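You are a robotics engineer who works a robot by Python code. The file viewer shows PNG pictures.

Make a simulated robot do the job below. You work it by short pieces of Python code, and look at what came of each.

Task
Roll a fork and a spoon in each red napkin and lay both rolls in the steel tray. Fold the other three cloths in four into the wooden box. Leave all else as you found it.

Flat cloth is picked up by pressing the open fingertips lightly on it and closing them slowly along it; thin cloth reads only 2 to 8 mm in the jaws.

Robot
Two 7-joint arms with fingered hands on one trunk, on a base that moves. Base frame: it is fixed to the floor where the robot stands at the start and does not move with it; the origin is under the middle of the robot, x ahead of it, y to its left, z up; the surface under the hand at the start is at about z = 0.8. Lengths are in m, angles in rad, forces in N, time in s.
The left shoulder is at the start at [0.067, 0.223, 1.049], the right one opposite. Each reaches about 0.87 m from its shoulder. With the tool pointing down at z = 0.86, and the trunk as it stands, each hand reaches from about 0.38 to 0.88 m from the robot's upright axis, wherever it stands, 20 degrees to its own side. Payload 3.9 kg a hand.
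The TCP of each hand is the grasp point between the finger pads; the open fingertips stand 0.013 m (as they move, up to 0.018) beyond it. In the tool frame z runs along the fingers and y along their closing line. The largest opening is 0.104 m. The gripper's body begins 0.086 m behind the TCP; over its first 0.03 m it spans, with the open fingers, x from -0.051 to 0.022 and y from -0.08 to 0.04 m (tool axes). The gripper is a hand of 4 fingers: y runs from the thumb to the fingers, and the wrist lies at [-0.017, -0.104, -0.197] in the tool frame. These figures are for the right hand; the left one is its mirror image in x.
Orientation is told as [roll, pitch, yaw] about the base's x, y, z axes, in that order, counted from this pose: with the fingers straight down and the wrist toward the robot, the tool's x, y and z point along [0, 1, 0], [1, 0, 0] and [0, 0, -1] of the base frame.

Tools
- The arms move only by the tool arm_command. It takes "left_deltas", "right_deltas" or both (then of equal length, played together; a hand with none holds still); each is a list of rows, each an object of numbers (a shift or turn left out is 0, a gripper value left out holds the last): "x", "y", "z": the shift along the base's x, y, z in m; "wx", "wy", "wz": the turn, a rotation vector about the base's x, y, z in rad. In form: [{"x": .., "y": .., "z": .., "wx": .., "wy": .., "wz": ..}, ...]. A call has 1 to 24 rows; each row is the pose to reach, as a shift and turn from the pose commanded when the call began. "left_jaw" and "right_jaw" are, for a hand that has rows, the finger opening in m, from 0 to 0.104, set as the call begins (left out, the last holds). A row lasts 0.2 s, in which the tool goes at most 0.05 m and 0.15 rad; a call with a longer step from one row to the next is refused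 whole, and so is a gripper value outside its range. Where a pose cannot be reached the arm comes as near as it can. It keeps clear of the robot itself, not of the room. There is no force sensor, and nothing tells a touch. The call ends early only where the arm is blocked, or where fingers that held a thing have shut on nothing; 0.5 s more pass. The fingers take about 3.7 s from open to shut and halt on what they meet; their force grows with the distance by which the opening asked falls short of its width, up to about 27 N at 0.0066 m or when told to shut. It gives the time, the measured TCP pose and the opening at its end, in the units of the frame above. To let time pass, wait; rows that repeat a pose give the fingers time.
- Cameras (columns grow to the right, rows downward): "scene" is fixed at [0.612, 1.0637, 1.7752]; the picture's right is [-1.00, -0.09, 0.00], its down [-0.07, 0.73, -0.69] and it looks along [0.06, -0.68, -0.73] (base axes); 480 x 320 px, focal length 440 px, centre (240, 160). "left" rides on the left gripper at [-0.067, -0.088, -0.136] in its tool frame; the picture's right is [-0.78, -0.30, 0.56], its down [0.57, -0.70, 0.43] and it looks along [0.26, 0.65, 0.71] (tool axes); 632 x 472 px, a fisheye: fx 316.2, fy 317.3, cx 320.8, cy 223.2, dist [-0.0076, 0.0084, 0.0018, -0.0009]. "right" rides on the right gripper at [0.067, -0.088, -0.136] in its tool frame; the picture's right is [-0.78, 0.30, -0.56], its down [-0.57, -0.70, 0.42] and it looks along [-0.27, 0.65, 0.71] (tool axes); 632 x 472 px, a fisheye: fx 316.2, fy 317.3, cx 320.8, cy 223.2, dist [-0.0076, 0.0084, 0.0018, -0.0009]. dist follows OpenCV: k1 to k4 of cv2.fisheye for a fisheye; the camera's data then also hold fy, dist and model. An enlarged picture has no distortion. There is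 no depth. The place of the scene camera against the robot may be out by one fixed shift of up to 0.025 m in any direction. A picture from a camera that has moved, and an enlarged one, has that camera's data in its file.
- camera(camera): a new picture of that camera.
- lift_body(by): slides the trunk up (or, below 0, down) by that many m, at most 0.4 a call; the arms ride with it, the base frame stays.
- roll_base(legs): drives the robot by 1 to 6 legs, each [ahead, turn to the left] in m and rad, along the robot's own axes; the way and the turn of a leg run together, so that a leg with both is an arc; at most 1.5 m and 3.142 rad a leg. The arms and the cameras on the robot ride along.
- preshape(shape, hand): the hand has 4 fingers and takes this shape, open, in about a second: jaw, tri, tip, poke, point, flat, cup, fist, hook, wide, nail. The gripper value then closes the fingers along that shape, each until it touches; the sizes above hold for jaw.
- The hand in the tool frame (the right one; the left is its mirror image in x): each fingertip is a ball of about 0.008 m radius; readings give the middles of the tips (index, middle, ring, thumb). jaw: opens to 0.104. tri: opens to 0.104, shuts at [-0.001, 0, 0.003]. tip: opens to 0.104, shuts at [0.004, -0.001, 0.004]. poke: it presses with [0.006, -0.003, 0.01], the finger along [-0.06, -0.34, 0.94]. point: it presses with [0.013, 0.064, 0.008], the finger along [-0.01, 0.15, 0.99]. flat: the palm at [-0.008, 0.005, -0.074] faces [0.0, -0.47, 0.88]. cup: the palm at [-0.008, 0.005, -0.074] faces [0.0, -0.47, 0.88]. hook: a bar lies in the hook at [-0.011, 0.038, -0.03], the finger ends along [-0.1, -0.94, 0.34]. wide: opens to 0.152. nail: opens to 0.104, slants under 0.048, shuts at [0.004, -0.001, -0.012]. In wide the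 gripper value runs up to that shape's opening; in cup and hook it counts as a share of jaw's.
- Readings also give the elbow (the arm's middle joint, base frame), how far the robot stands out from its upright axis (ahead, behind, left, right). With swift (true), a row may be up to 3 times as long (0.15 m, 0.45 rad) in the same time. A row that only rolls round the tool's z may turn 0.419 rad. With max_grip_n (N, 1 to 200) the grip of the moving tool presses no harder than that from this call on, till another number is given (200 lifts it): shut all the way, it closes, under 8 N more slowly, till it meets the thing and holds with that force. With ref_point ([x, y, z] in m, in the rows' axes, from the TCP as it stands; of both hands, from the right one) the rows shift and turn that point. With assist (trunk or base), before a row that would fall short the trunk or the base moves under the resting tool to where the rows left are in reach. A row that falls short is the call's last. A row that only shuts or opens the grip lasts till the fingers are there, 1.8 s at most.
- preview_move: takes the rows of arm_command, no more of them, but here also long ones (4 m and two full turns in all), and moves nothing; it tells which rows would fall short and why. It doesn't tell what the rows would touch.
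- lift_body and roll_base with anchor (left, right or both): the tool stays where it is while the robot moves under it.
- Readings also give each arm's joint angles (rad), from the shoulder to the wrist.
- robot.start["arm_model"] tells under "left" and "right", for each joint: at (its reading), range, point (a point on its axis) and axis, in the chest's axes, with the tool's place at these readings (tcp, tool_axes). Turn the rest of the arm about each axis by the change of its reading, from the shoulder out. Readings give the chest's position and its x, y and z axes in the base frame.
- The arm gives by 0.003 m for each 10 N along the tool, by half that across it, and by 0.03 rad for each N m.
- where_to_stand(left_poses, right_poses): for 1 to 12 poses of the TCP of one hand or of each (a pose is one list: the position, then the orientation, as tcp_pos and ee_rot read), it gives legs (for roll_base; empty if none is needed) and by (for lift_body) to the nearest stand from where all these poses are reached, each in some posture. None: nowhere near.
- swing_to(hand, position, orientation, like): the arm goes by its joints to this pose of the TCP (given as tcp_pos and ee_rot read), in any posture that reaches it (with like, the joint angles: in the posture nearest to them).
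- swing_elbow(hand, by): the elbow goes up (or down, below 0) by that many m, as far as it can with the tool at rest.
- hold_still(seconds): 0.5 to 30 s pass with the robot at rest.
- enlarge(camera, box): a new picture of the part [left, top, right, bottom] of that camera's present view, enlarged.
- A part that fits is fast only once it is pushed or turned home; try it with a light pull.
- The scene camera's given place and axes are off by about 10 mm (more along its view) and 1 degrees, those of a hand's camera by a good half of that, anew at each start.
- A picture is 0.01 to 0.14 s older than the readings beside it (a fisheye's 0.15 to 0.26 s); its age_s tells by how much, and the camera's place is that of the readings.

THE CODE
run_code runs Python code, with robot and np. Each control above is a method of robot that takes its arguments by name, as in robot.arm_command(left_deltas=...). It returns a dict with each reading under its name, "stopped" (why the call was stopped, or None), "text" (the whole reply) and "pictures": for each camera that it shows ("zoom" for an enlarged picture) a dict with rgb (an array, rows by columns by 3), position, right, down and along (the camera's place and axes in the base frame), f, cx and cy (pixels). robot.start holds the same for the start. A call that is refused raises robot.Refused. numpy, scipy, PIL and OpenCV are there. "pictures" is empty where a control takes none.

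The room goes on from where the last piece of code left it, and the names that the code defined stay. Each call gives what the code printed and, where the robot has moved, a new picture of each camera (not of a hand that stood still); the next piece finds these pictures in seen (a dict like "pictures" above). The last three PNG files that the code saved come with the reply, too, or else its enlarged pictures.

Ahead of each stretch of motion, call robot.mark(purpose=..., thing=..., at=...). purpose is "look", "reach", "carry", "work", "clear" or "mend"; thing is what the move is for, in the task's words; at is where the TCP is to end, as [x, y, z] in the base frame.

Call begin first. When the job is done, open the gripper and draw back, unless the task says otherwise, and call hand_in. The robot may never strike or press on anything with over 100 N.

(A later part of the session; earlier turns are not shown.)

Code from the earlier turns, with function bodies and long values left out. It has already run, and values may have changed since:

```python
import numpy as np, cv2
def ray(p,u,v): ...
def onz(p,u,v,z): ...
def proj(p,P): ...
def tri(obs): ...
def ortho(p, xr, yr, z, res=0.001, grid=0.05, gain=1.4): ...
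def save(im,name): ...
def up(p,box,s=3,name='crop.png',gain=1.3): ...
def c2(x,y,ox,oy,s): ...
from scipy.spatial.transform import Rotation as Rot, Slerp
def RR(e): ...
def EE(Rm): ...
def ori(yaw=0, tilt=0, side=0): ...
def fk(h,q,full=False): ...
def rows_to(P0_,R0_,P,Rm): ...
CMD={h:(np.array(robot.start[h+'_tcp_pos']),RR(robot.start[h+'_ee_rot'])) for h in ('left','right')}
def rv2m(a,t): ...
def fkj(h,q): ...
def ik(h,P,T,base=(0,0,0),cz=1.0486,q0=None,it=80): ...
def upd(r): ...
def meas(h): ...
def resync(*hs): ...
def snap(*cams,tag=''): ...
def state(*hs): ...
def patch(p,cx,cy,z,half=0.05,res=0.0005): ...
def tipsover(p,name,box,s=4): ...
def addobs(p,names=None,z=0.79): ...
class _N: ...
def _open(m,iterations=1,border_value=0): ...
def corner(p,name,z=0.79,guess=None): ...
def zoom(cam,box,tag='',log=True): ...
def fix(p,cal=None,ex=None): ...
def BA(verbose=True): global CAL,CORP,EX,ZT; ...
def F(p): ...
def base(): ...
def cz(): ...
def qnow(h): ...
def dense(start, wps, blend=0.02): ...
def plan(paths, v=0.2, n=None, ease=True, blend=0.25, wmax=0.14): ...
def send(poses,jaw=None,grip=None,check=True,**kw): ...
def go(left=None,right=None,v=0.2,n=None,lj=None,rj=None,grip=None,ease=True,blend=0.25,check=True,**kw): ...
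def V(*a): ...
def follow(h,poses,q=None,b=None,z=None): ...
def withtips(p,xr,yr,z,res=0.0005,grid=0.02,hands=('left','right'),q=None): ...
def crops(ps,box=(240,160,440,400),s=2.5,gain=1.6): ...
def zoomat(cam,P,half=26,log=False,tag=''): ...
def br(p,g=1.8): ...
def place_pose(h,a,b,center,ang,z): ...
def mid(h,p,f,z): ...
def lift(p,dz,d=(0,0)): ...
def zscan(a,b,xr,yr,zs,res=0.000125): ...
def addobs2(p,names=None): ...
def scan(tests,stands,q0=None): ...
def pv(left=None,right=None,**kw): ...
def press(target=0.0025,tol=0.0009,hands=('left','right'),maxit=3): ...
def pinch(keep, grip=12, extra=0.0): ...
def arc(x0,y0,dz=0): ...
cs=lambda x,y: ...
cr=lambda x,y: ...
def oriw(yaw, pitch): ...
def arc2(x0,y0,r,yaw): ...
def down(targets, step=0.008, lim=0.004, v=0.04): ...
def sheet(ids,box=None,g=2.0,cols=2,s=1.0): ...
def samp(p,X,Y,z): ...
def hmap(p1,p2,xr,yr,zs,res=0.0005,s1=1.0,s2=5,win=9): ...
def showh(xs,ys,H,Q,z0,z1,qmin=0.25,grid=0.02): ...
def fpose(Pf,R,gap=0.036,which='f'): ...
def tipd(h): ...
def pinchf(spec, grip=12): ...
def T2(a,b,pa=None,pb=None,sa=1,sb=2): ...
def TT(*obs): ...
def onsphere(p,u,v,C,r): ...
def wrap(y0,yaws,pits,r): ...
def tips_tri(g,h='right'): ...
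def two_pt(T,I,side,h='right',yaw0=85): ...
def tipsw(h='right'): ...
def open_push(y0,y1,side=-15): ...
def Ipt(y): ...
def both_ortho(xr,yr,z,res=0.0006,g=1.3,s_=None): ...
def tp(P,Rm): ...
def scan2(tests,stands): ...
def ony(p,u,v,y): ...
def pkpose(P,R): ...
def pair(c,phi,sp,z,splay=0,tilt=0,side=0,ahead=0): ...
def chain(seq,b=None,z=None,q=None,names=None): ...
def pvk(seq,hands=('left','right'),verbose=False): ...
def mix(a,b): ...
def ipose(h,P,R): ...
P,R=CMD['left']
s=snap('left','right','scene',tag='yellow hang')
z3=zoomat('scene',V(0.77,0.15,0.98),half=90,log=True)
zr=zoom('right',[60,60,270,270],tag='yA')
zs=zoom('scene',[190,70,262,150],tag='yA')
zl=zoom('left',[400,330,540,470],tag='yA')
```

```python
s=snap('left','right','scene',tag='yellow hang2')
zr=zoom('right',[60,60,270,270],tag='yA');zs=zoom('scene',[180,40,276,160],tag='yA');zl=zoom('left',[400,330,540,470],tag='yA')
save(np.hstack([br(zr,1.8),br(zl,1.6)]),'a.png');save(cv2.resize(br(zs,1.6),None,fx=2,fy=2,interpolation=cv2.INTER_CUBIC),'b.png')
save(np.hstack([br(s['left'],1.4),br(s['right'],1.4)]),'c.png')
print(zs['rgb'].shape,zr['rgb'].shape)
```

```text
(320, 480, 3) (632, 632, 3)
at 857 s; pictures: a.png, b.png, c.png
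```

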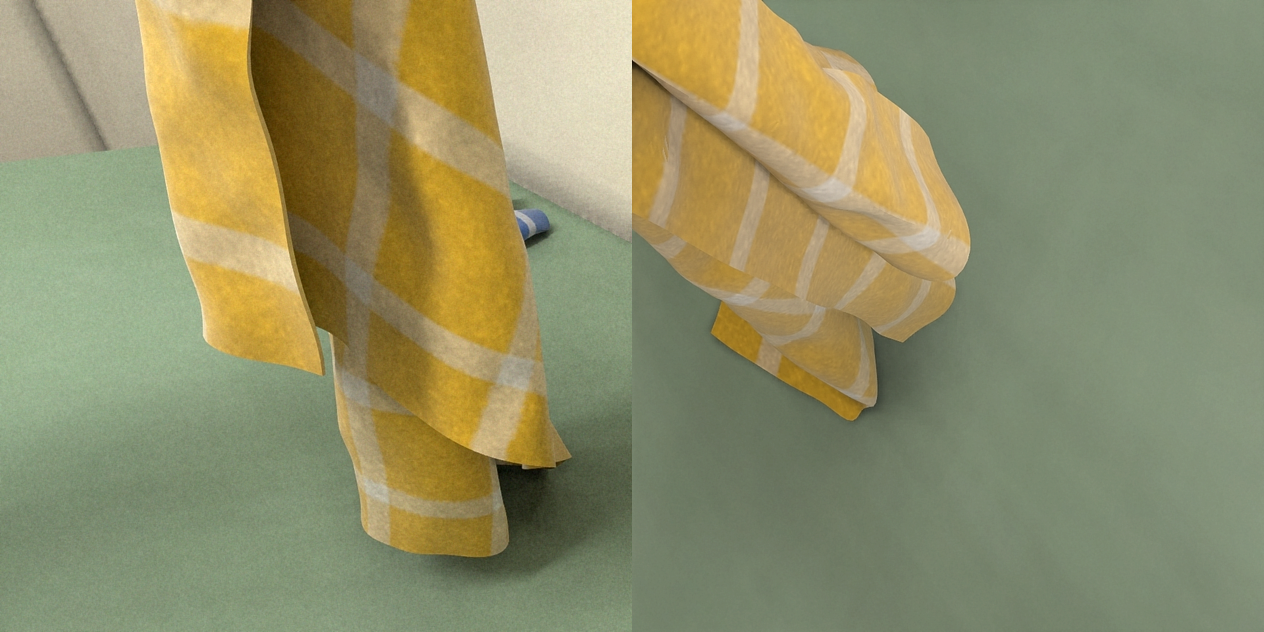

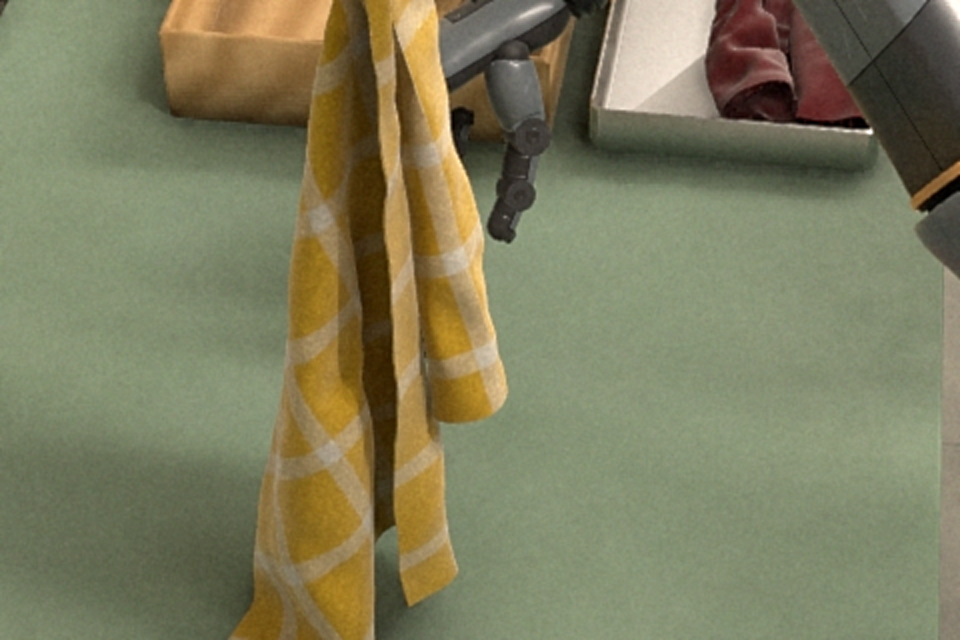

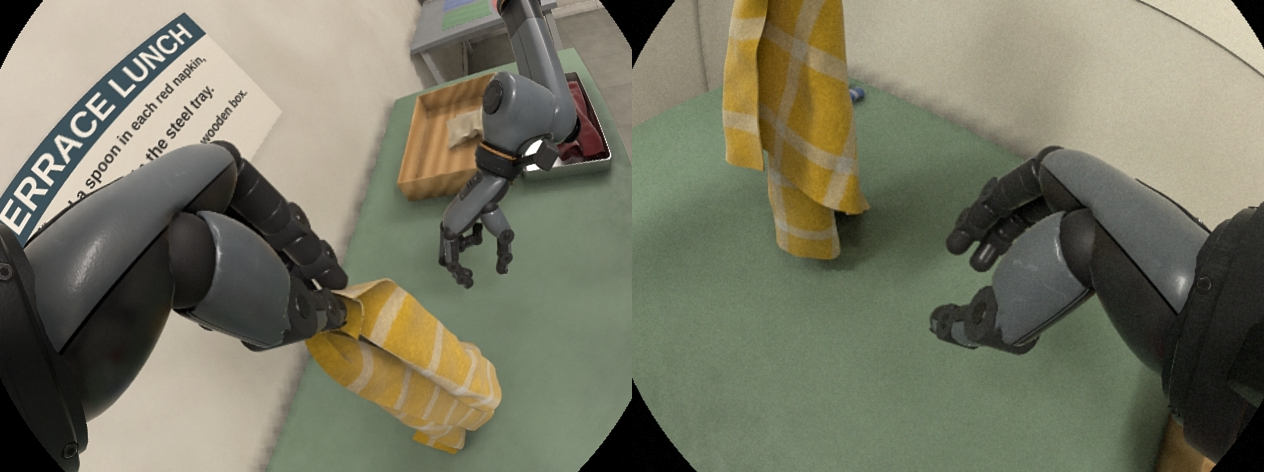

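```python
zl2=zoom('left',[455,330,515,390],tag='yA');zr2=zoom('right',[80,95,160,175],tag='yA');zs2=zoom('scene',[212,92,242,122],tag='yA')
save(np.hstack([br(zl2,1.6),br(zr2,1.8)]),'a.png');save(cv2.resize(br(zs2,1.6),None,fx=1.5,fy=1.5,interpolation=cv2.INTER_CUBIC),'b.png')
print(TT((zr,323,375),(zl,296,137)))
for p,u,v in ((zr,323,375),):
    for y in (0.10,0.11,0.12,0.13,0.14,0.15):
        X=ony(fix(p),u,v,y);print(X.round(4),proj(fix(zl2),X).round(),(proj(fix(zs2),X)*1.5).round())
```

```text
(array([0.7203, 0.128 , 0.9612]), [0.0003, 0.0003])
[0.7081 0.1    0.9827] [441. 140.] [475.  27.]
[0.7125 0.11   0.975 ] [419. 223.] [445.  96.]
[0.717  0.12   0.9674] [398. 304.] [414. 165.]
[0.7215 0.13   0.9597] [377. 385.] [383. 235.]
[0.7259 0.14   0.952 ] [357. 464.] [353. 304.]
[0.7304 0.15   0.9444] [336. 542.] [322. 374.]
at 857 s; pictures: a.png, b.png
```

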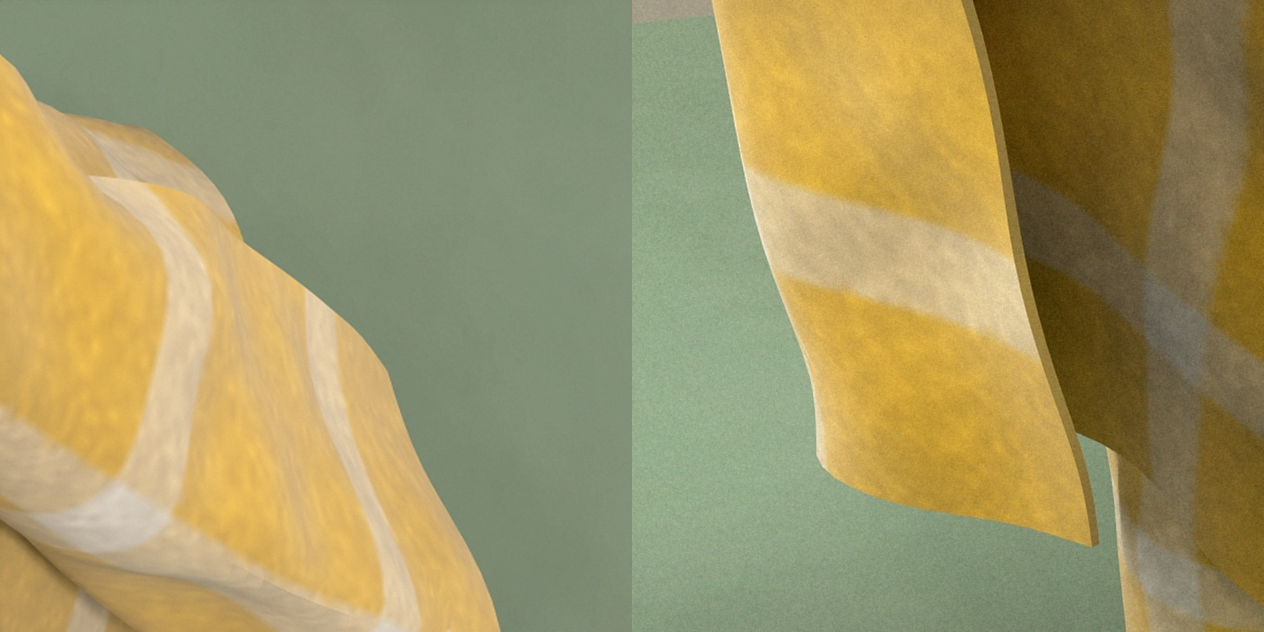

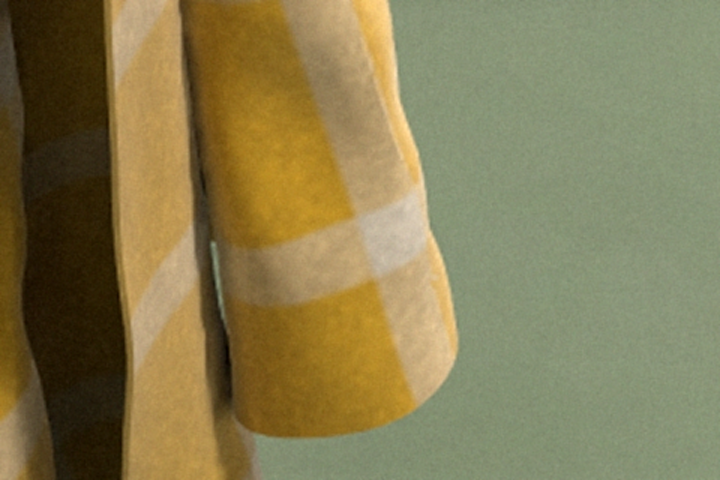

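```python
print('corner',TT((zr2,462,546),(zl2,388,373)))
print('stripe up',TT((zr2,380,260),(zl2,305,288)),'lo',TT((zr2,402,354),(zl2,337,316)))
# vertical stripe meets bottom edge: scene and left
print('curl',TT((zs,486/2,413/2),(zl,322,274)),TT((zs2,415/1.5,400/1.5),(zl,322,274)),TT((zs2,455/1.5,365/1.5),(zl,336,255)))
for z in (0.955,0.96,0.965):
    print(z,[onz(fix(zr2),u,v,z).round(3) for u,v in ((462,546),(370,521),(280,508),(220,487),(188,460))],[onz(fix(zs2),u/1.5,v/1.5,z).round(3) for u,v in ((457,355),(415,402),(330,432),(240,425))])
# the body's lower edge behind the flap
print([TT((zr,a,b),(zl,c,d)) for a,b,c,d in ((468,448,186,48),(530,372,205,60))])
```

```text
corner (array([0.7203, 0.1282, 0.9608]), [0.0004, 0.0004])
stripe up (array([0.7221, 0.1273, 1.0001]), [0.0003, 0.0003]) lo (array([0.7209, 0.1276, 0.9887]), [0.0005, 0.0005])
curl (array([0.7144, 0.1739, 0.9588]), [0.0008, 0.0008]) (array([0.7124, 0.1742, 0.9613]), [0.0008, 0.0008]) (array([0.7067, 0.167 , 0.9634]), [0.0013, 0.0013])
0.955 [array([0.724, 0.136, 0.955]), array([0.719, 0.148, 0.955]), array([0.713, 0.158, 0.955]), array([0.711, 0.167, 0.955]), array([0.711, 0.175, 0.955])] [array([0.706, 0.155, 0.955]), array([0.712, 0.168, 0.955]), array([0.726, 0.177, 0.955]), array([0.741, 0.176, 0.955])]
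0.96 [array([0.721, 0.129, 0.96 ]), array([0.717, 0.141, 0.96 ]), array([0.711, 0.15 , 0.96 ]), array([0.708, 0.159, 0.96 ]), array([0.709, 0.167, 0.96 ])] [array([0.706, 0.161, 0.96 ]), array([0.712, 0.173, 0.96 ]), array([0.725, 0.182, 0.96 ]), array([0.741, 0.182, 0.96 ])]
0.965 [array([0.718, 0.123, 0.965]), array([0.714, 0.134, 0.965]), array([0.708, 0.143, 0.965]), array([0.706, 0.151, 0.965]), array([0.706, 0.159, 0.965])] [array([0.705, 0.166, 0.965]), array([0.711, 0.179, 0.965]), array([0.725, 0.188, 0.965]), array([0.74 , 0.188, 0.965])]
[(array([0.7576, 0.096 , 0.937 ]), [0.0135, 0.0135]), (array([0.7644, 0.0964, 0.9536]), [0.0073, 0.0073])]
at 857 s; pictures: none, as the robot has not moved
```

```python
for n_,(u,v) in (('s2',(372,362)),('s3',(487,455)),('tip',(555,467))):
    print(n_,[onz(fix(zr),u,v,z).round(3) for z in (0.95,0.935,0.92,0.905,0.89)])
for n_,(u,v) in (('sil1',(185,48)),('sil2',(222,55)),('sil3',(240,85))):
    print(n_,[onz(fix(zl),u,v,z).round(3) for z in (0.98,0.95,0.92,0.89)])
G=V(0.7145,0.143,0.977)
for yaw,tilt,side in ((0,0,50),(-10,0,45),(-15,0,40),(0,15,45)):
    Rg=ori(yaw,tilt,side);print(yaw,tilt,side,end=' ');pv(right=[(G+V(0,-0.06,0.01),Rg),(G,Rg)])
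```

```text
s2 [array([0.742, 0.139, 0.95 ]), array([0.752, 0.158, 0.935]), array([0.763, 0.177, 0.92 ]), array([0.773, 0.196, 0.905]), array([0.784, 0.216, 0.89 ])]
s3 [array([0.736, 0.078, 0.95 ]), array([0.746, 0.09 , 0.935]), array([0.755, 0.102, 0.92 ]), array([0.765, 0.115, 0.905]), array([0.775, 0.127, 0.89 ])]
tip [array([0.746, 0.059, 0.95 ]), array([0.757, 0.069, 0.935]), array([0.768, 0.08 , 0.92 ]), array([0.778, 0.09 , 0.905]), array([0.789, 0.101, 0.89 ])]
sil1 [array([0.758, 0.103, 0.98 ]), array([0.768, 0.095, 0.95 ]), array([0.777, 0.087, 0.92 ]), array([0.786, 0.078, 0.89 ])]
sil2 [array([0.743, 0.104, 0.98 ]), array([0.751, 0.096, 0.95 ]), array([0.759, 0.088, 0.92 ]), array([0.767, 0.079, 0.89 ])]
sil3 [array([0.736, 0.116, 0.98 ]), array([0.744, 0.108, 0.95 ]), array([0.751, 0.101, 0.92 ]), array([0.758, 0.094, 0.89 ])]
0 0 50 7 every row is in reach
-10 0 45 7 every row is in reach
-15 0 40 7 every row is in reach
0 15 45 6 every row is in reach
at 857 s; pictures: scene
```

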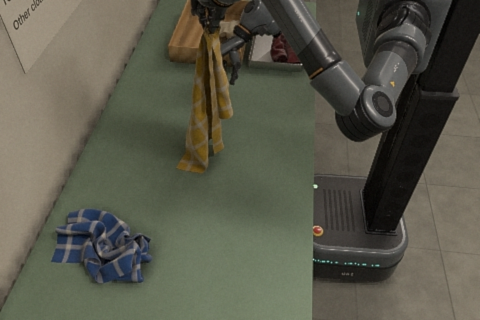

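```python
Rg=ori(-20,0,68);F=V(0.7275,0.145,0.981);dA=V(np.cos(np.radians(105)),np.sin(np.radians(105)),0)
pre=fpose(F-0.032*dA+V(-0.002,0,0),Rg,0.034,'f');fin=fpose(F,Rg,0.034,'f')
pv(right=[(pre[0]+V(0,-0.04,0),ori(-12,0,60)),pre,fin])
robot.mark(purpose='reach',thing='hanging neighbour corner of the yellow checked cloth',at=[float(x) for x in fin[0].round(3)])
go(right=[(pre[0]+V(0,-0.04,0),ori(-12,0,60)),pre],v=[0.2,0.1])
state('right');print(tipsw('right'))
zr=zoomat('right',V(0.72,0.125,0.98),half=100,log=True);zl=zoomat('left',V(0.72,0.125,0.98),half=45,log=True)
save(np.hstack([br(zl,1.6),br(zr,1.8)]),'a.png')
```

```text
9 every row is in reach
t 859.3 stopped None base [0.2308, -0.0774, 0.007] chest z 1.2108
right pos [0.7092, 0.1182, 0.9822] err [ 0.0002 -0.001  -0.0003] rot [1.185, 0.0, -0.353] gap 0.033 q [0.616, 0.354, -1.314, 1.881, -0.511, -1.04, 2.648] elb [0.4889, -0.3591, 0.9879]
   tips [[0.0088, 0.0242, 0.0037], [-0.0106, 0.0252, 0.0045], [-0.0302, -0.0077, -0.0534], [0.0002, -0.0268, 0.0032]]
{'index': array([0.7342, 0.1162, 0.989 ]), 'middle': array([0.7329, 0.1097, 0.9707]), 'ring': array([0.6809, 0.0638, 0.9743]), 'thumb': array([0.6851, 0.1303, 0.9812])}
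at 859 s; pictures: scene, right, a.png
```

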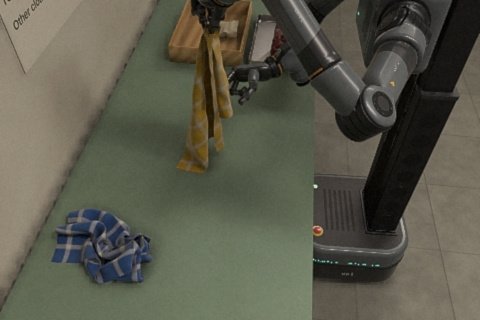

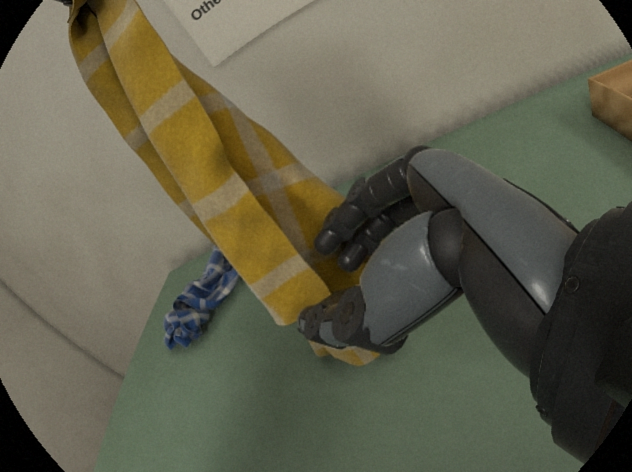

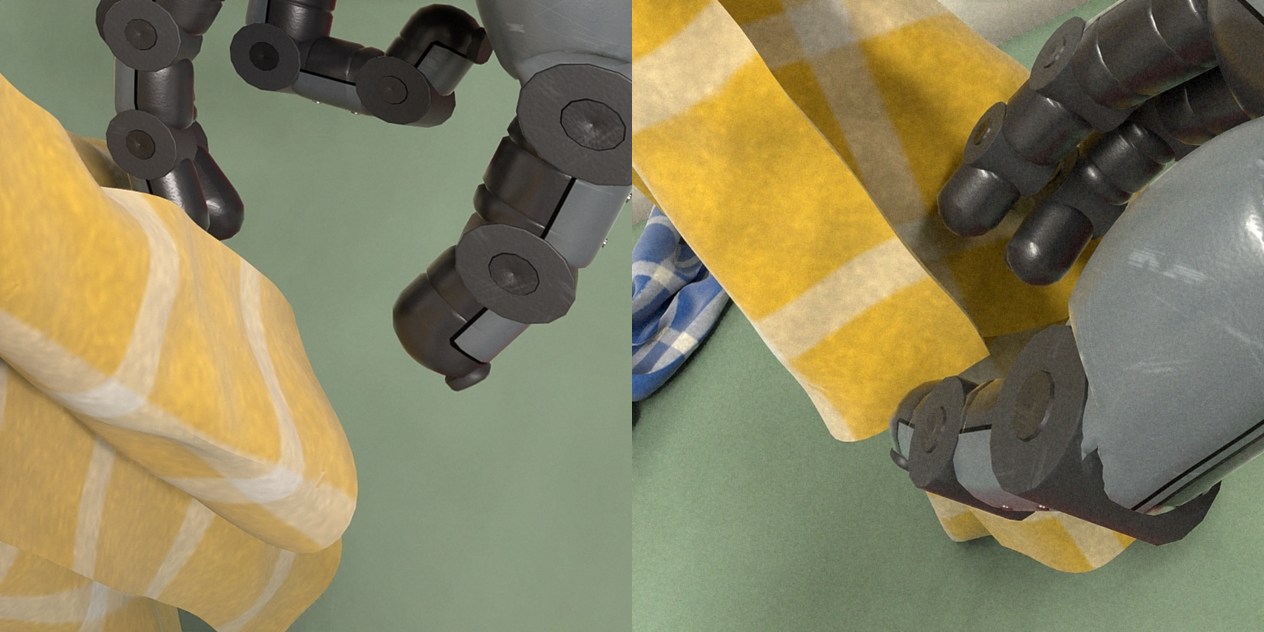

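```python
a,b,c=TT((zr,265,236),(zl,240,260)),TT((zr,293,275),(zl,268,279)),TT((zr,356,353),(zl,300,328));print(a,b,c)
E=b[0];F=V(E[0]+0.0075,E[1]+0.018,c[0][2]+0.020);print(F)
go(right=[fpose(F,Rg,0.034,'f')],v=0.05)
zr=zoomat('right',F,half=100,log=True);zl=zoomat('left',F,half=45,log=True)
save(np.hstack([br(zl,1.6),br(zr,1.8)]),'a.png');print(tipsw('right'))
```

```text
(array([0.7218, 0.1271, 0.9983]), [0.0003, 0.0003]) (array([0.7191, 0.1272, 0.9875]), [0.0008, 0.0008]) (array([0.7195, 0.1296, 0.9576]), [0.0018, 0.0018])
[0.7266 0.1452 0.9776]
{'index': array([0.7271, 0.1479, 0.986 ]), 'middle': array([0.7258, 0.1413, 0.9677]), 'ring': array([0.6739, 0.0955, 0.9713]), 'thumb': array([0.678 , 0.162 , 0.9781])}
at 862 s; pictures: scene, right, a.png
```

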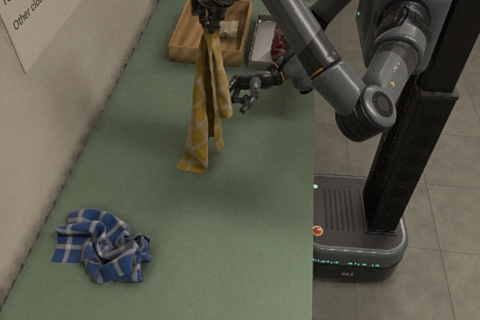

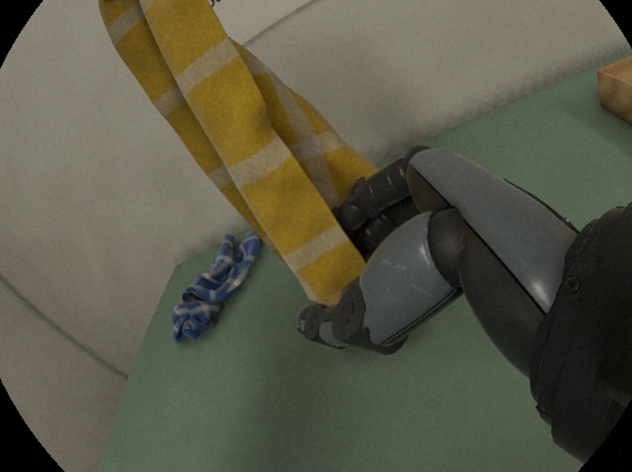

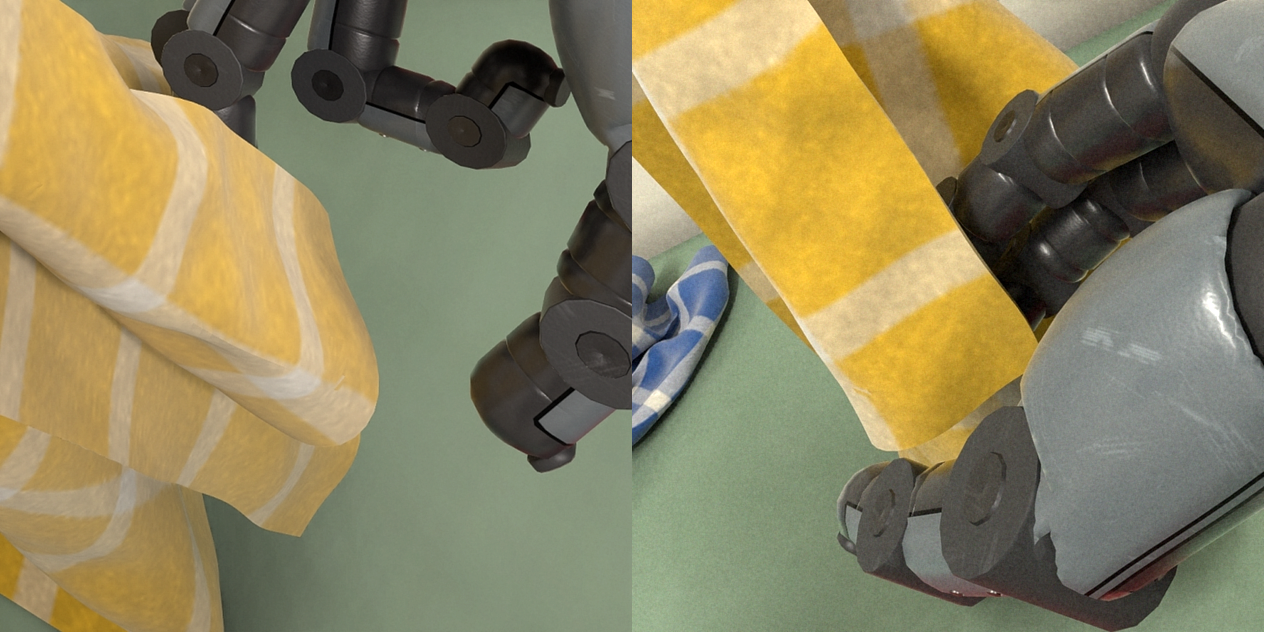

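```python
P,R=CMD['right'];CMD['right']=(P,R)
N=8;Fp=P+R@V(0,0.025,0.004);Re=ori(-8,0,68);sl=Slerp([0,1],Rot.from_matrix([R,Re]));o=[]
for k in range(1,N+1):
    Rk=sl(min(1,k/5)).as_matrix();gk=max(0.002,0.033-0.0056*k*(N-1)/N)
    o.append((Fp+V(-0.004,0.001,0.003)*min(1,k/4)-Rk@V(0,gk/2+0.008,0.004),Rk))
send({'right':o},{'right':0},14);print(tipd('right'),tipd('left'))
zr=zoomat('right',F,half=80,log=True);zl=zoomat('left',F,half=40,log=True)
save(np.hstack([br(zl,1.6),br(zr,1.8)]),'a.png');state('right')
```

```text
(np.float64(0.0135), np.float64(0.0124)) (np.float64(0.0148), np.float64(0.0143))
t 863.6 stopped None base [0.2308, -0.0774, 0.007] chest z 1.211
right pos [0.713, 0.1435, 0.9825] err [-0.0002 -0.0003  0.0004] rot [1.185, 0.0, -0.141] gap 0.0 q [0.653, 0.37, -1.269, 1.827, -0.375, -0.782, 2.527] elb [0.499, -0.361, 0.997]
   tips [[0.0065, 0.0032, 0.0035], [-0.0108, 0.0021, 0.0045], [-0.0295, -0.0072, -0.0552], [-0.0013, -0.0103, 0.0029]]
at 864 s; pictures: scene, right, a.png
```

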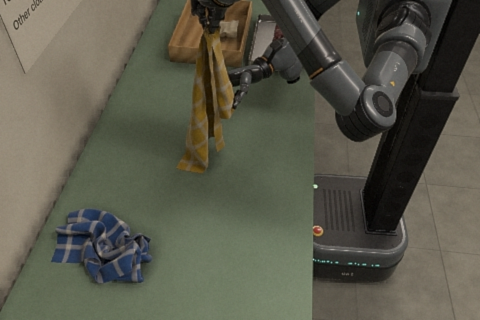

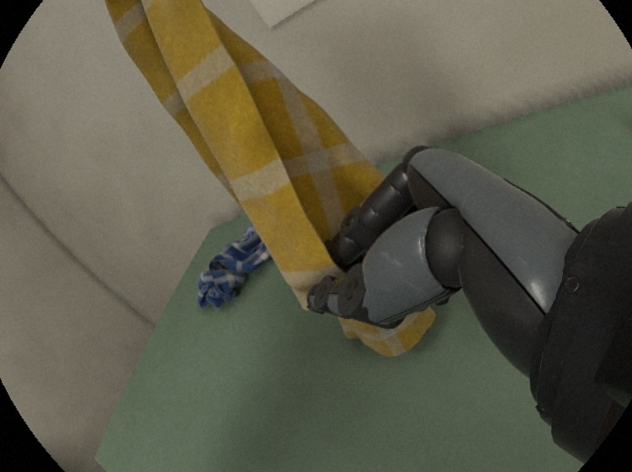

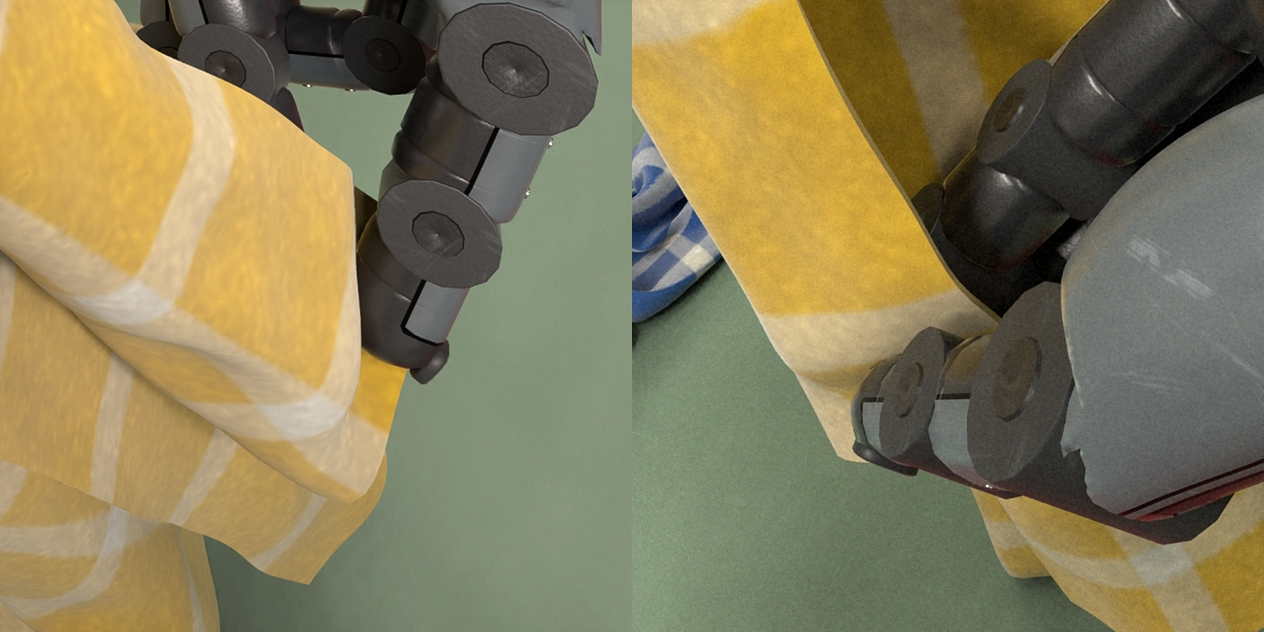

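```python
robot.mark(purpose='work',thing='spread the yellow checked cloth between both hands',at=[0.88,-0.05,1.23])
Lw=[(V(0.77,0.17,1.22),ori(-55,12,0)),(V(0.80,0.18,1.225),ori(-55,10,0)),(V(0.88,0.182,1.235),ori(-55,8,-8))]
Rw=[(V(0.73,0.04,1.03),ori(-5,3,55)),(V(0.78,-0.035,1.14),ori(0,10,30)),(V(0.88,-0.053,1.235),ori(5,20,5))]
pv(left=Lw,right=Rw)
go(left=Lw,right=Rw,v=0.15)
print(tipd('left'),tipd('right'));state('left','right')
s=snap('left','right','scene',tag='yellow open')
save(np.hstack([br(s['left'],1.5),br(s['right'],1.5)]),'a.png')
z3=zoomat('scene',V(0.88,0.07,0.97),half=110,log=True)
save(cv2.resize(br(z3,1.4),None,fx=2,fy=2,interpolation=cv2.INTER_CUBIC),'c.png')
```

```text
11 every row is in reach
(np.float64(0.0148), np.float64(0.0143)) (np.float64(0.0124), np.float64(0.0115))
t 867.4 stopped None base [0.2308, -0.0774, 0.007] chest z 1.2108
left pos [0.8803, 0.1812, 1.2346] err [ 0.0003 -0.0008 -0.0004] rot [-0.136, -0.145, -0.958] gap 0.0 q [1.22, 1.026, -0.379, 1.258, 1.773, -1.609, -0.398] elb [0.5381, 0.3291, 1.2301]
   tips [[-0.0068, 0.0047, 0.0038], [0.0106, 0.0042, 0.0048], [0.0296, -0.0055, -0.065], [0.0011, -0.0101, 0.0038]]
right pos [0.8799, -0.0537, 1.2349] err [-0.0001 -0.0007 -0.0001] rot [0.087, -0.351, 0.083] gap 0.0 q [1.649, 0.873, -1.215, 1.852, 0.88, -1.285, 1.389] elb [0.5801, -0.4148, 1.3]
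   tips [[0.007, 0.0021, 0.0038], [-0.0109, 0.0012, 0.0044], [-0.0293, -0.0055, -0.0644], [-0.0013, -0.0103, 0.0029]]
at 868 s; pictures: scene, right, left, a.png, c.png
```

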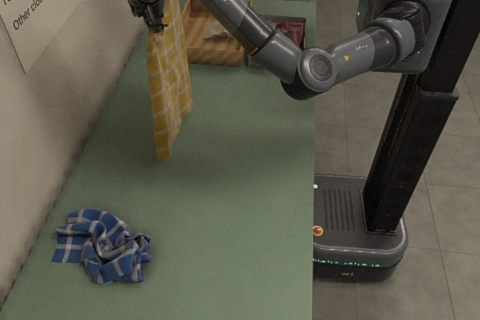

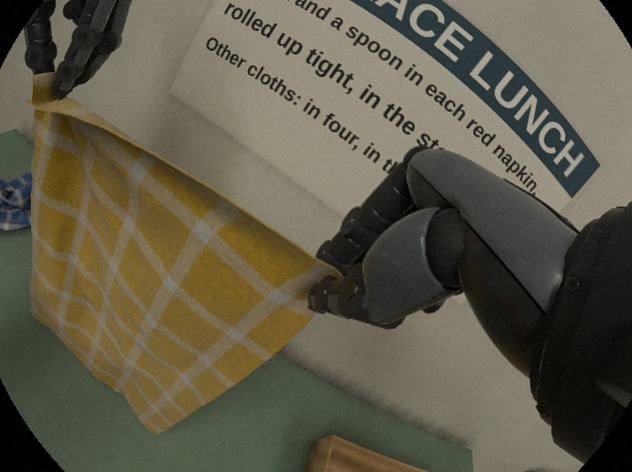

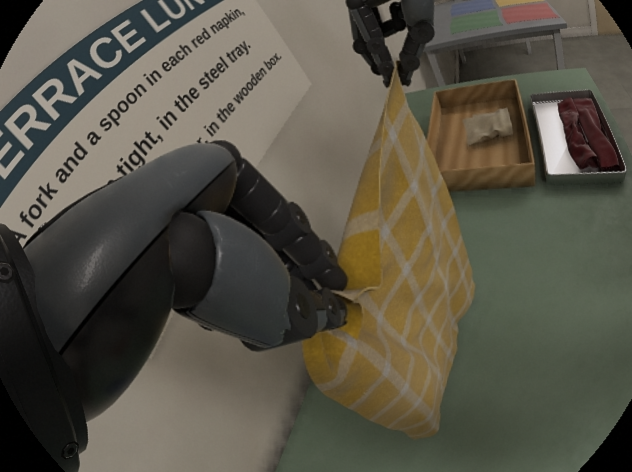

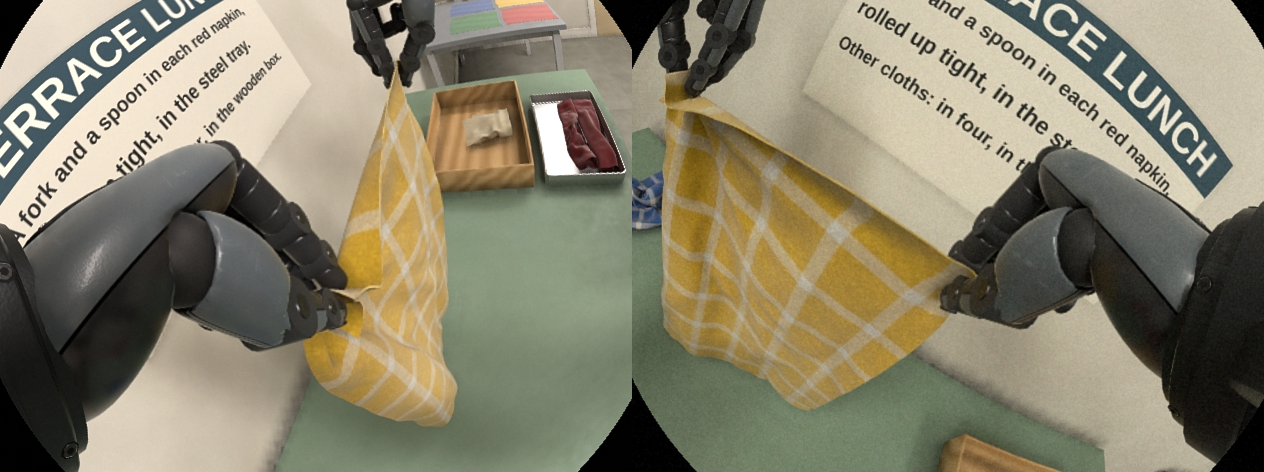

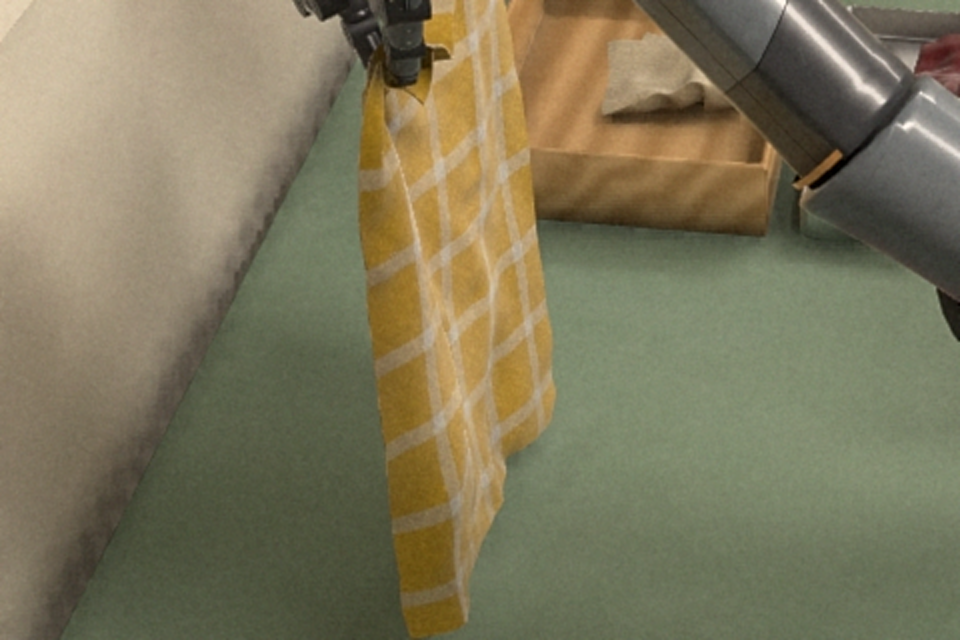

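```python
yl,yr=0.178,-0.058
robot.mark(purpose='work',thing='lay the yellow checked cloth flat',at=[0.575,yr,0.825])
Lw=[(V(1.035,yl,1.228),ori(-30,28,-8))];Rw=[(V(1.035,yr,1.228),ori(5,32,0))]
L2=[(V(0.97,yl,1.17),ori(-30,25,-8)),(V(0.77,yl,0.98),ori(-35,15,-10)),(V(0.63,yl,0.85),ori(-55,5,-8)),(V(0.585,yl,0.825),ori(-65,0,-4))]
R2=[(V(0.97,yr,1.17),ori(5,32,0)),(V(0.77,yr,0.98),ori(5,32,-3)),(V(0.63,yr,0.85),ori(8,32,-5)),(V(0.575,yr,0.828),ori(10,32,-5))]
pv(left=Lw+L2,right=Rw+R2)
chain([{'left':a,'right':b} for a,b in zip(Lw+L2,Rw+R2)])
```

```text
21 every row is in reach
l |m0.92 j4 1.0 |m0.97 j4 1.4 |m0.40 j4 2.1 |m0.28 j4 2.2 |m0.20 j4 2.3 
r |m0.97 j4 1.2 |m0.86 j4 1.6 |m0.45 j4 2.1 |m0.52 j4 2.0 |m0.53 j4 2.0
at 868 s; pictures: scene
```

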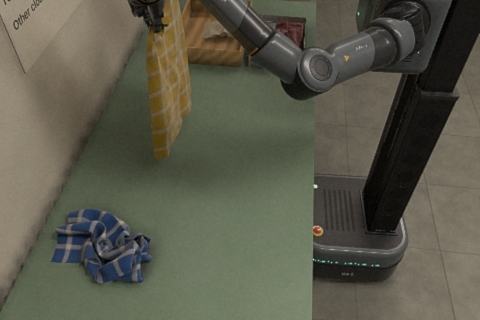

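```python
go(left=Lw+L2[:2],right=Rw+R2[:2],v=[0.12,0.10,0.15])
print(tipd('left'),tipd('right'))
s=snap('left','right','scene',tag='yellow laying')
save(np.hstack([br(s['left'],1.5),br(s['right'],1.5)]),'a.png')
z3=zoomat('scene',V(0.90,0.07,0.85),half=90,log=True)
save(cv2.resize(br(z3,1.4),None,fx=2,fy=2,interpolation=cv2.INTER_CUBIC),'c.png')
```

```text
(np.float64(0.0148), np.float64(0.0143)) (np.float64(0.0124), np.float64(0.0115))
at 876 s; pictures: scene, right, left, a.png, c.png
```

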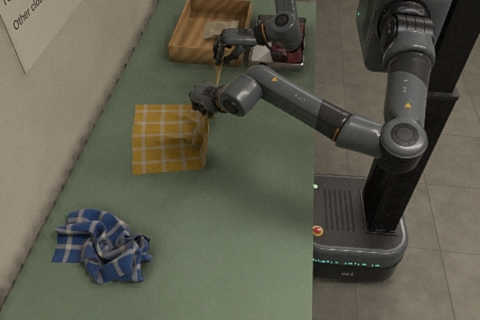

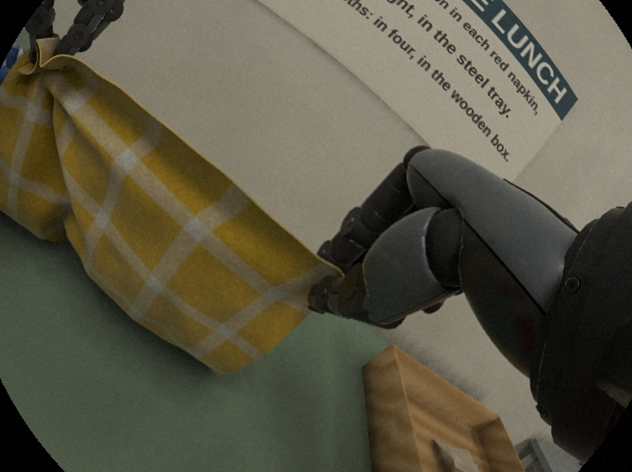

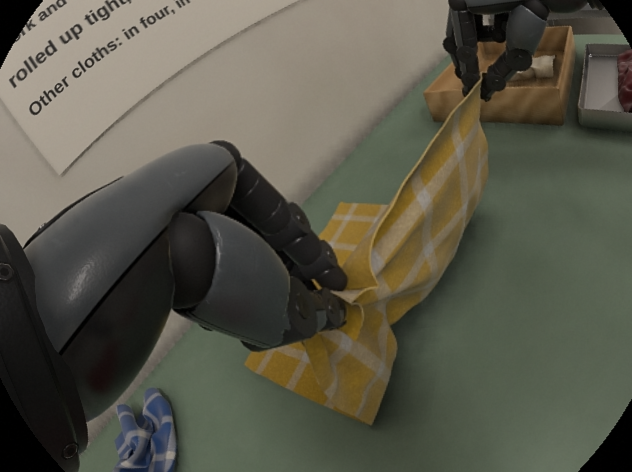

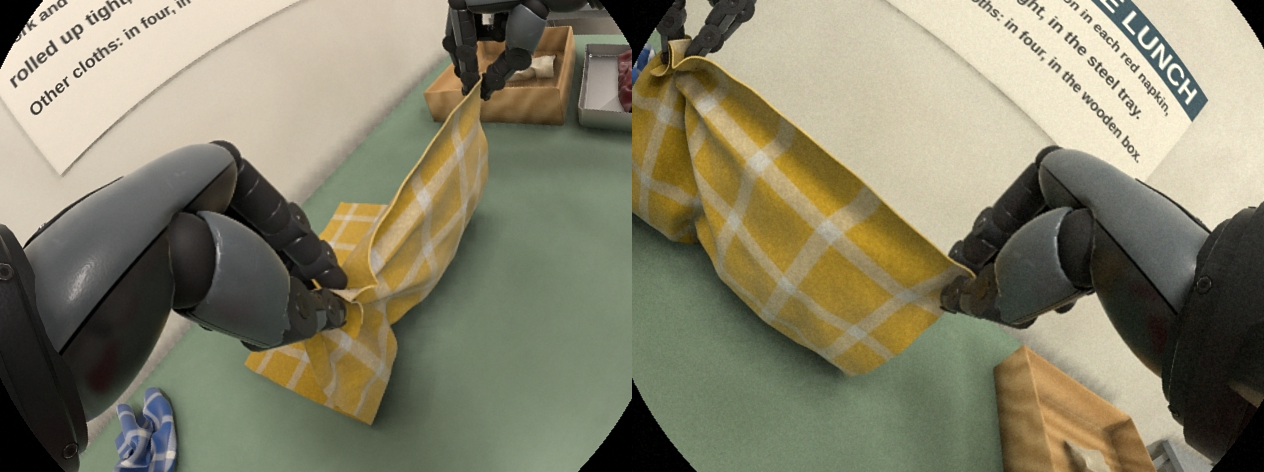

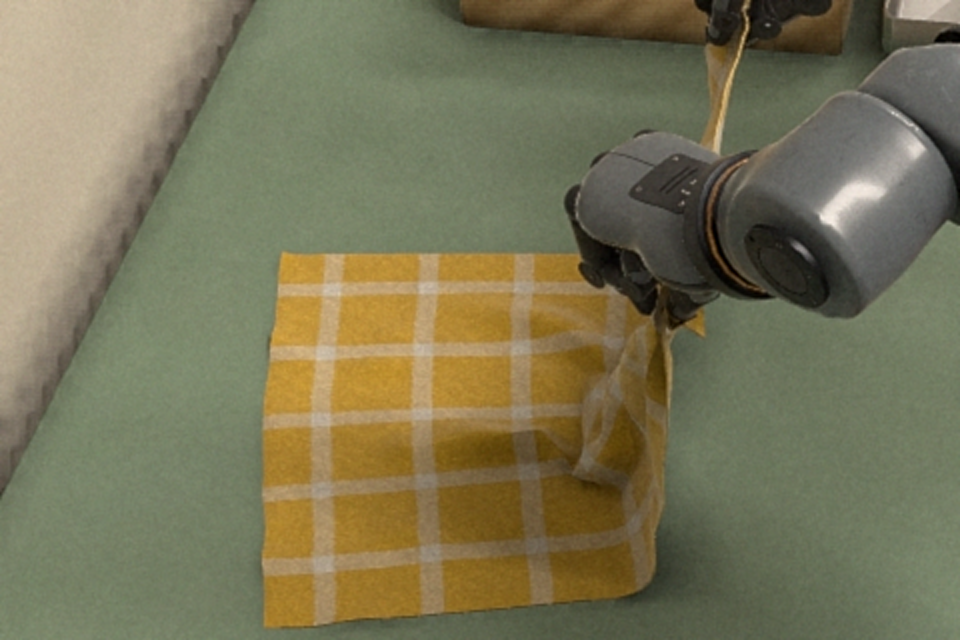

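```python
print([onz(fix(z3),u/2,v/2,0.798).round(4) for u,v in ((282,252),(264,628),(325,253),(430,253),(525,254),(325,622),(432,611),(541,604))])
go(left=L2[2:],right=R2[2:],v=[0.15,0.08])
print(tipd('left'),tipd('right'));state('left','right')
s=snap('left','right','scene',tag='yellow laid')
save(np.hstack([br(s['left'],1.5),br(s['right'],1.5)]),'a.png')
z3=zoomat('scene',V(0.76,0.09,0.82),half=105,log=True)
save(cv2.resize(br(z3,1.4),None,fx=2,fy=2,interpolation=cv2.INTER_CUBIC),'c.png')
```

```text
[array([ 1.0545, -0.044 ,  0.798 ]), array([0.9878, 0.2657, 0.798 ]), array([ 1.0273, -0.0455,  0.798 ]), array([ 0.9613, -0.0516,  0.798 ]), array([ 0.9015, -0.0561,  0.798 ]), array([0.956 , 0.2585, 0.798 ]), array([0.8999, 0.2455, 0.798 ]), array([0.8417, 0.2352, 0.798 ])]
(np.float64(0.0148), np.float64(0.0143)) (np.float64(0.0124), np.float64(0.0115))
t 878.8 stopped None base [0.2308, -0.0775, 0.007] chest z 1.2109
left pos [0.585, 0.1771, 0.8254] err [ 0.     -0.0009  0.0004] rot [-0.068, -0.003, -1.138] gap 0.0 q [-0.347, 1.375, -0.201, 2.313, 1.529, -0.784, -0.67] elb [0.2702, 0.4242, 1.1489]
   tips [[-0.0068, 0.0047, 0.0038], [0.0106, 0.0042, 0.0048], [0.0296, -0.0055, -0.065], [0.0011, -0.0101, 0.0038]]
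right pos [0.5745, -0.0581, 0.8281] err [-0.0005 -0.0001  0.0001] rot [-0.087, -0.557, 0.171] gap 0.0 q [0.805, 0.513, -2.025, 2.061, -0.588, -1.833, 1.979] elb [0.517, -0.3972, 1.027]
   tips [[0.007, 0.0021, 0.0038], [-0.0109, 0.0012, 0.0044], [-0.0293, -0.0055, -0.0644], [-0.0013, -0.0103, 0.0029]]
at 879 s; pictures: scene, right, left, a.png, c.png
```

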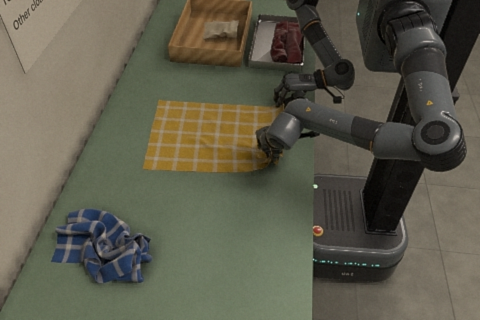

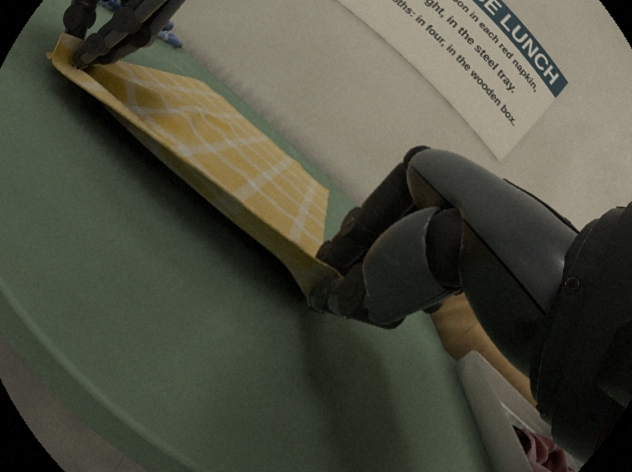

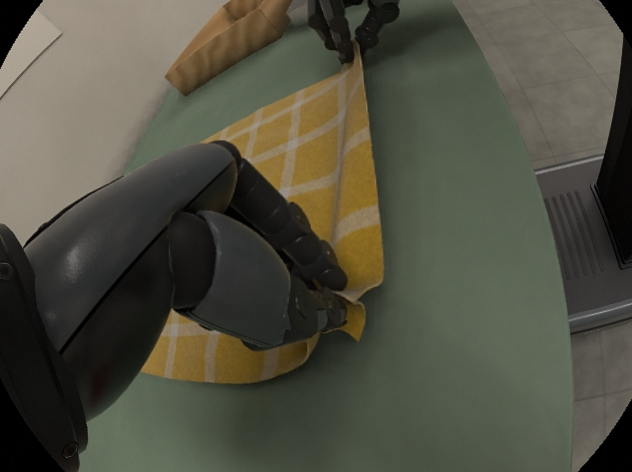

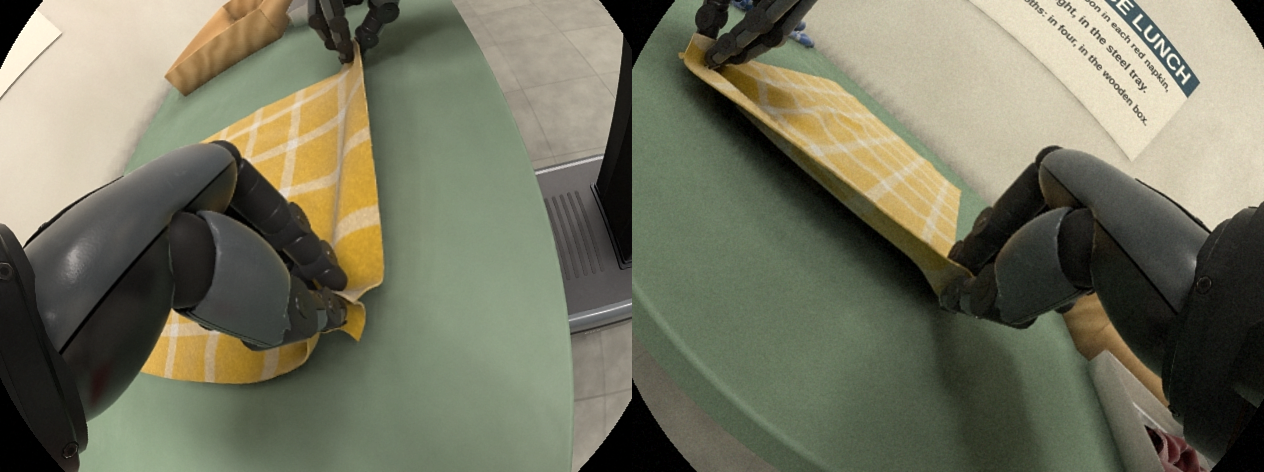

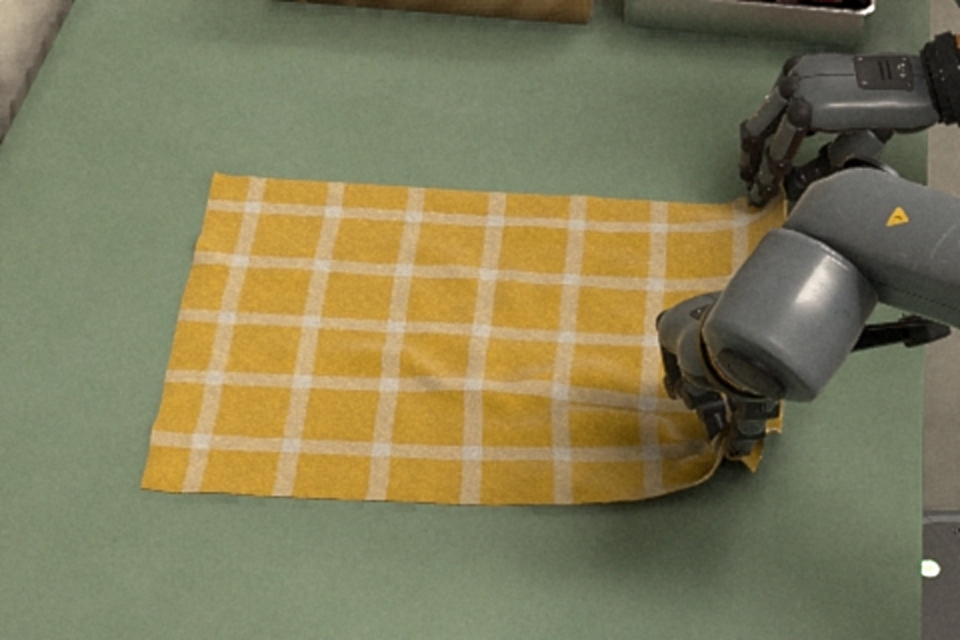

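```python
print([onz(fix(z3),u/2,v/2,0.798).round(4) for u,v in ((215,172),(141,488),(497,192),(471,504),(660,202),(563,505))])
robot.mark(purpose='clear',thing='near corners of the yellow checked cloth',at=[0.56,-0.09,0.85])
Rl=ori(-82,0,0)
go(left=[(V(0.578,0.181,0.8095),Rl)],right=[(V(0.568,-0.058,0.818),ori(10,32,-5))],v=0.05)
o={'left':[],'right':[]}
for k in range(1,9):
    g=min(0.044,0.0056*k)
    o['left'].append((V(0.578,0.181,0.8095+0.0005*max(0,k-4))-Rl@V(0,g/2,0),Rl))
    f=np.clip((k-2)/6,0,1)
    o['right'].append((V(0.568-0.022*f,-0.058-0.032*f**2,0.818+0.003*f),ori(10,32,-5)))
send(o,{'left':0.052,'right':0.03})
go(left=[(V(0.575,0.205,0.85),Rl)],right=[(V(0.55,-0.10,0.86),ori(8,25,0))],v=0.15,ease=False)
robot.mark(purpose='reach',thing='centre line of the yellow checked cloth',at=[0.775,-0.035,0.87])
go(left=[(V(0.66,0.21,0.885),ori(-40,0,0)),(V(0.765,0.215,0.875),ori(5,0,0))],right=[(V(0.66,-0.06,0.885),ori(6,12,0)),(V(0.79,-0.035,0.875),ori(5,0,0))],lj=0.056,rj=0.056,v=0.2)
s=snap('left','right','scene',tag='yellow flat')
save(both_ortho((0.50,1.05),(-0.13,0.32),0.798,res=0.0007,g=1.15),'a.png')
z3=zoomat('scene',V(0.76,0.09,0.82),half=105,log=True)
save(cv2.resize(br(z3,1.4),None,fx=2,fy=2,interpolation=cv2.INTER_CUBIC),'c.png')
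```

```text
[array([ 0.982 , -0.0751,  0.798 ]), array([0.9636, 0.2403, 0.798 ]), array([ 0.77  , -0.0715,  0.798 ]), array([0.752 , 0.2349, 0.798 ]), array([ 0.6493, -0.0712,  0.798 ]), array([0.6937, 0.2306, 0.798 ])]
at 886 s; pictures: scene, right, left, a.png, c.png
```

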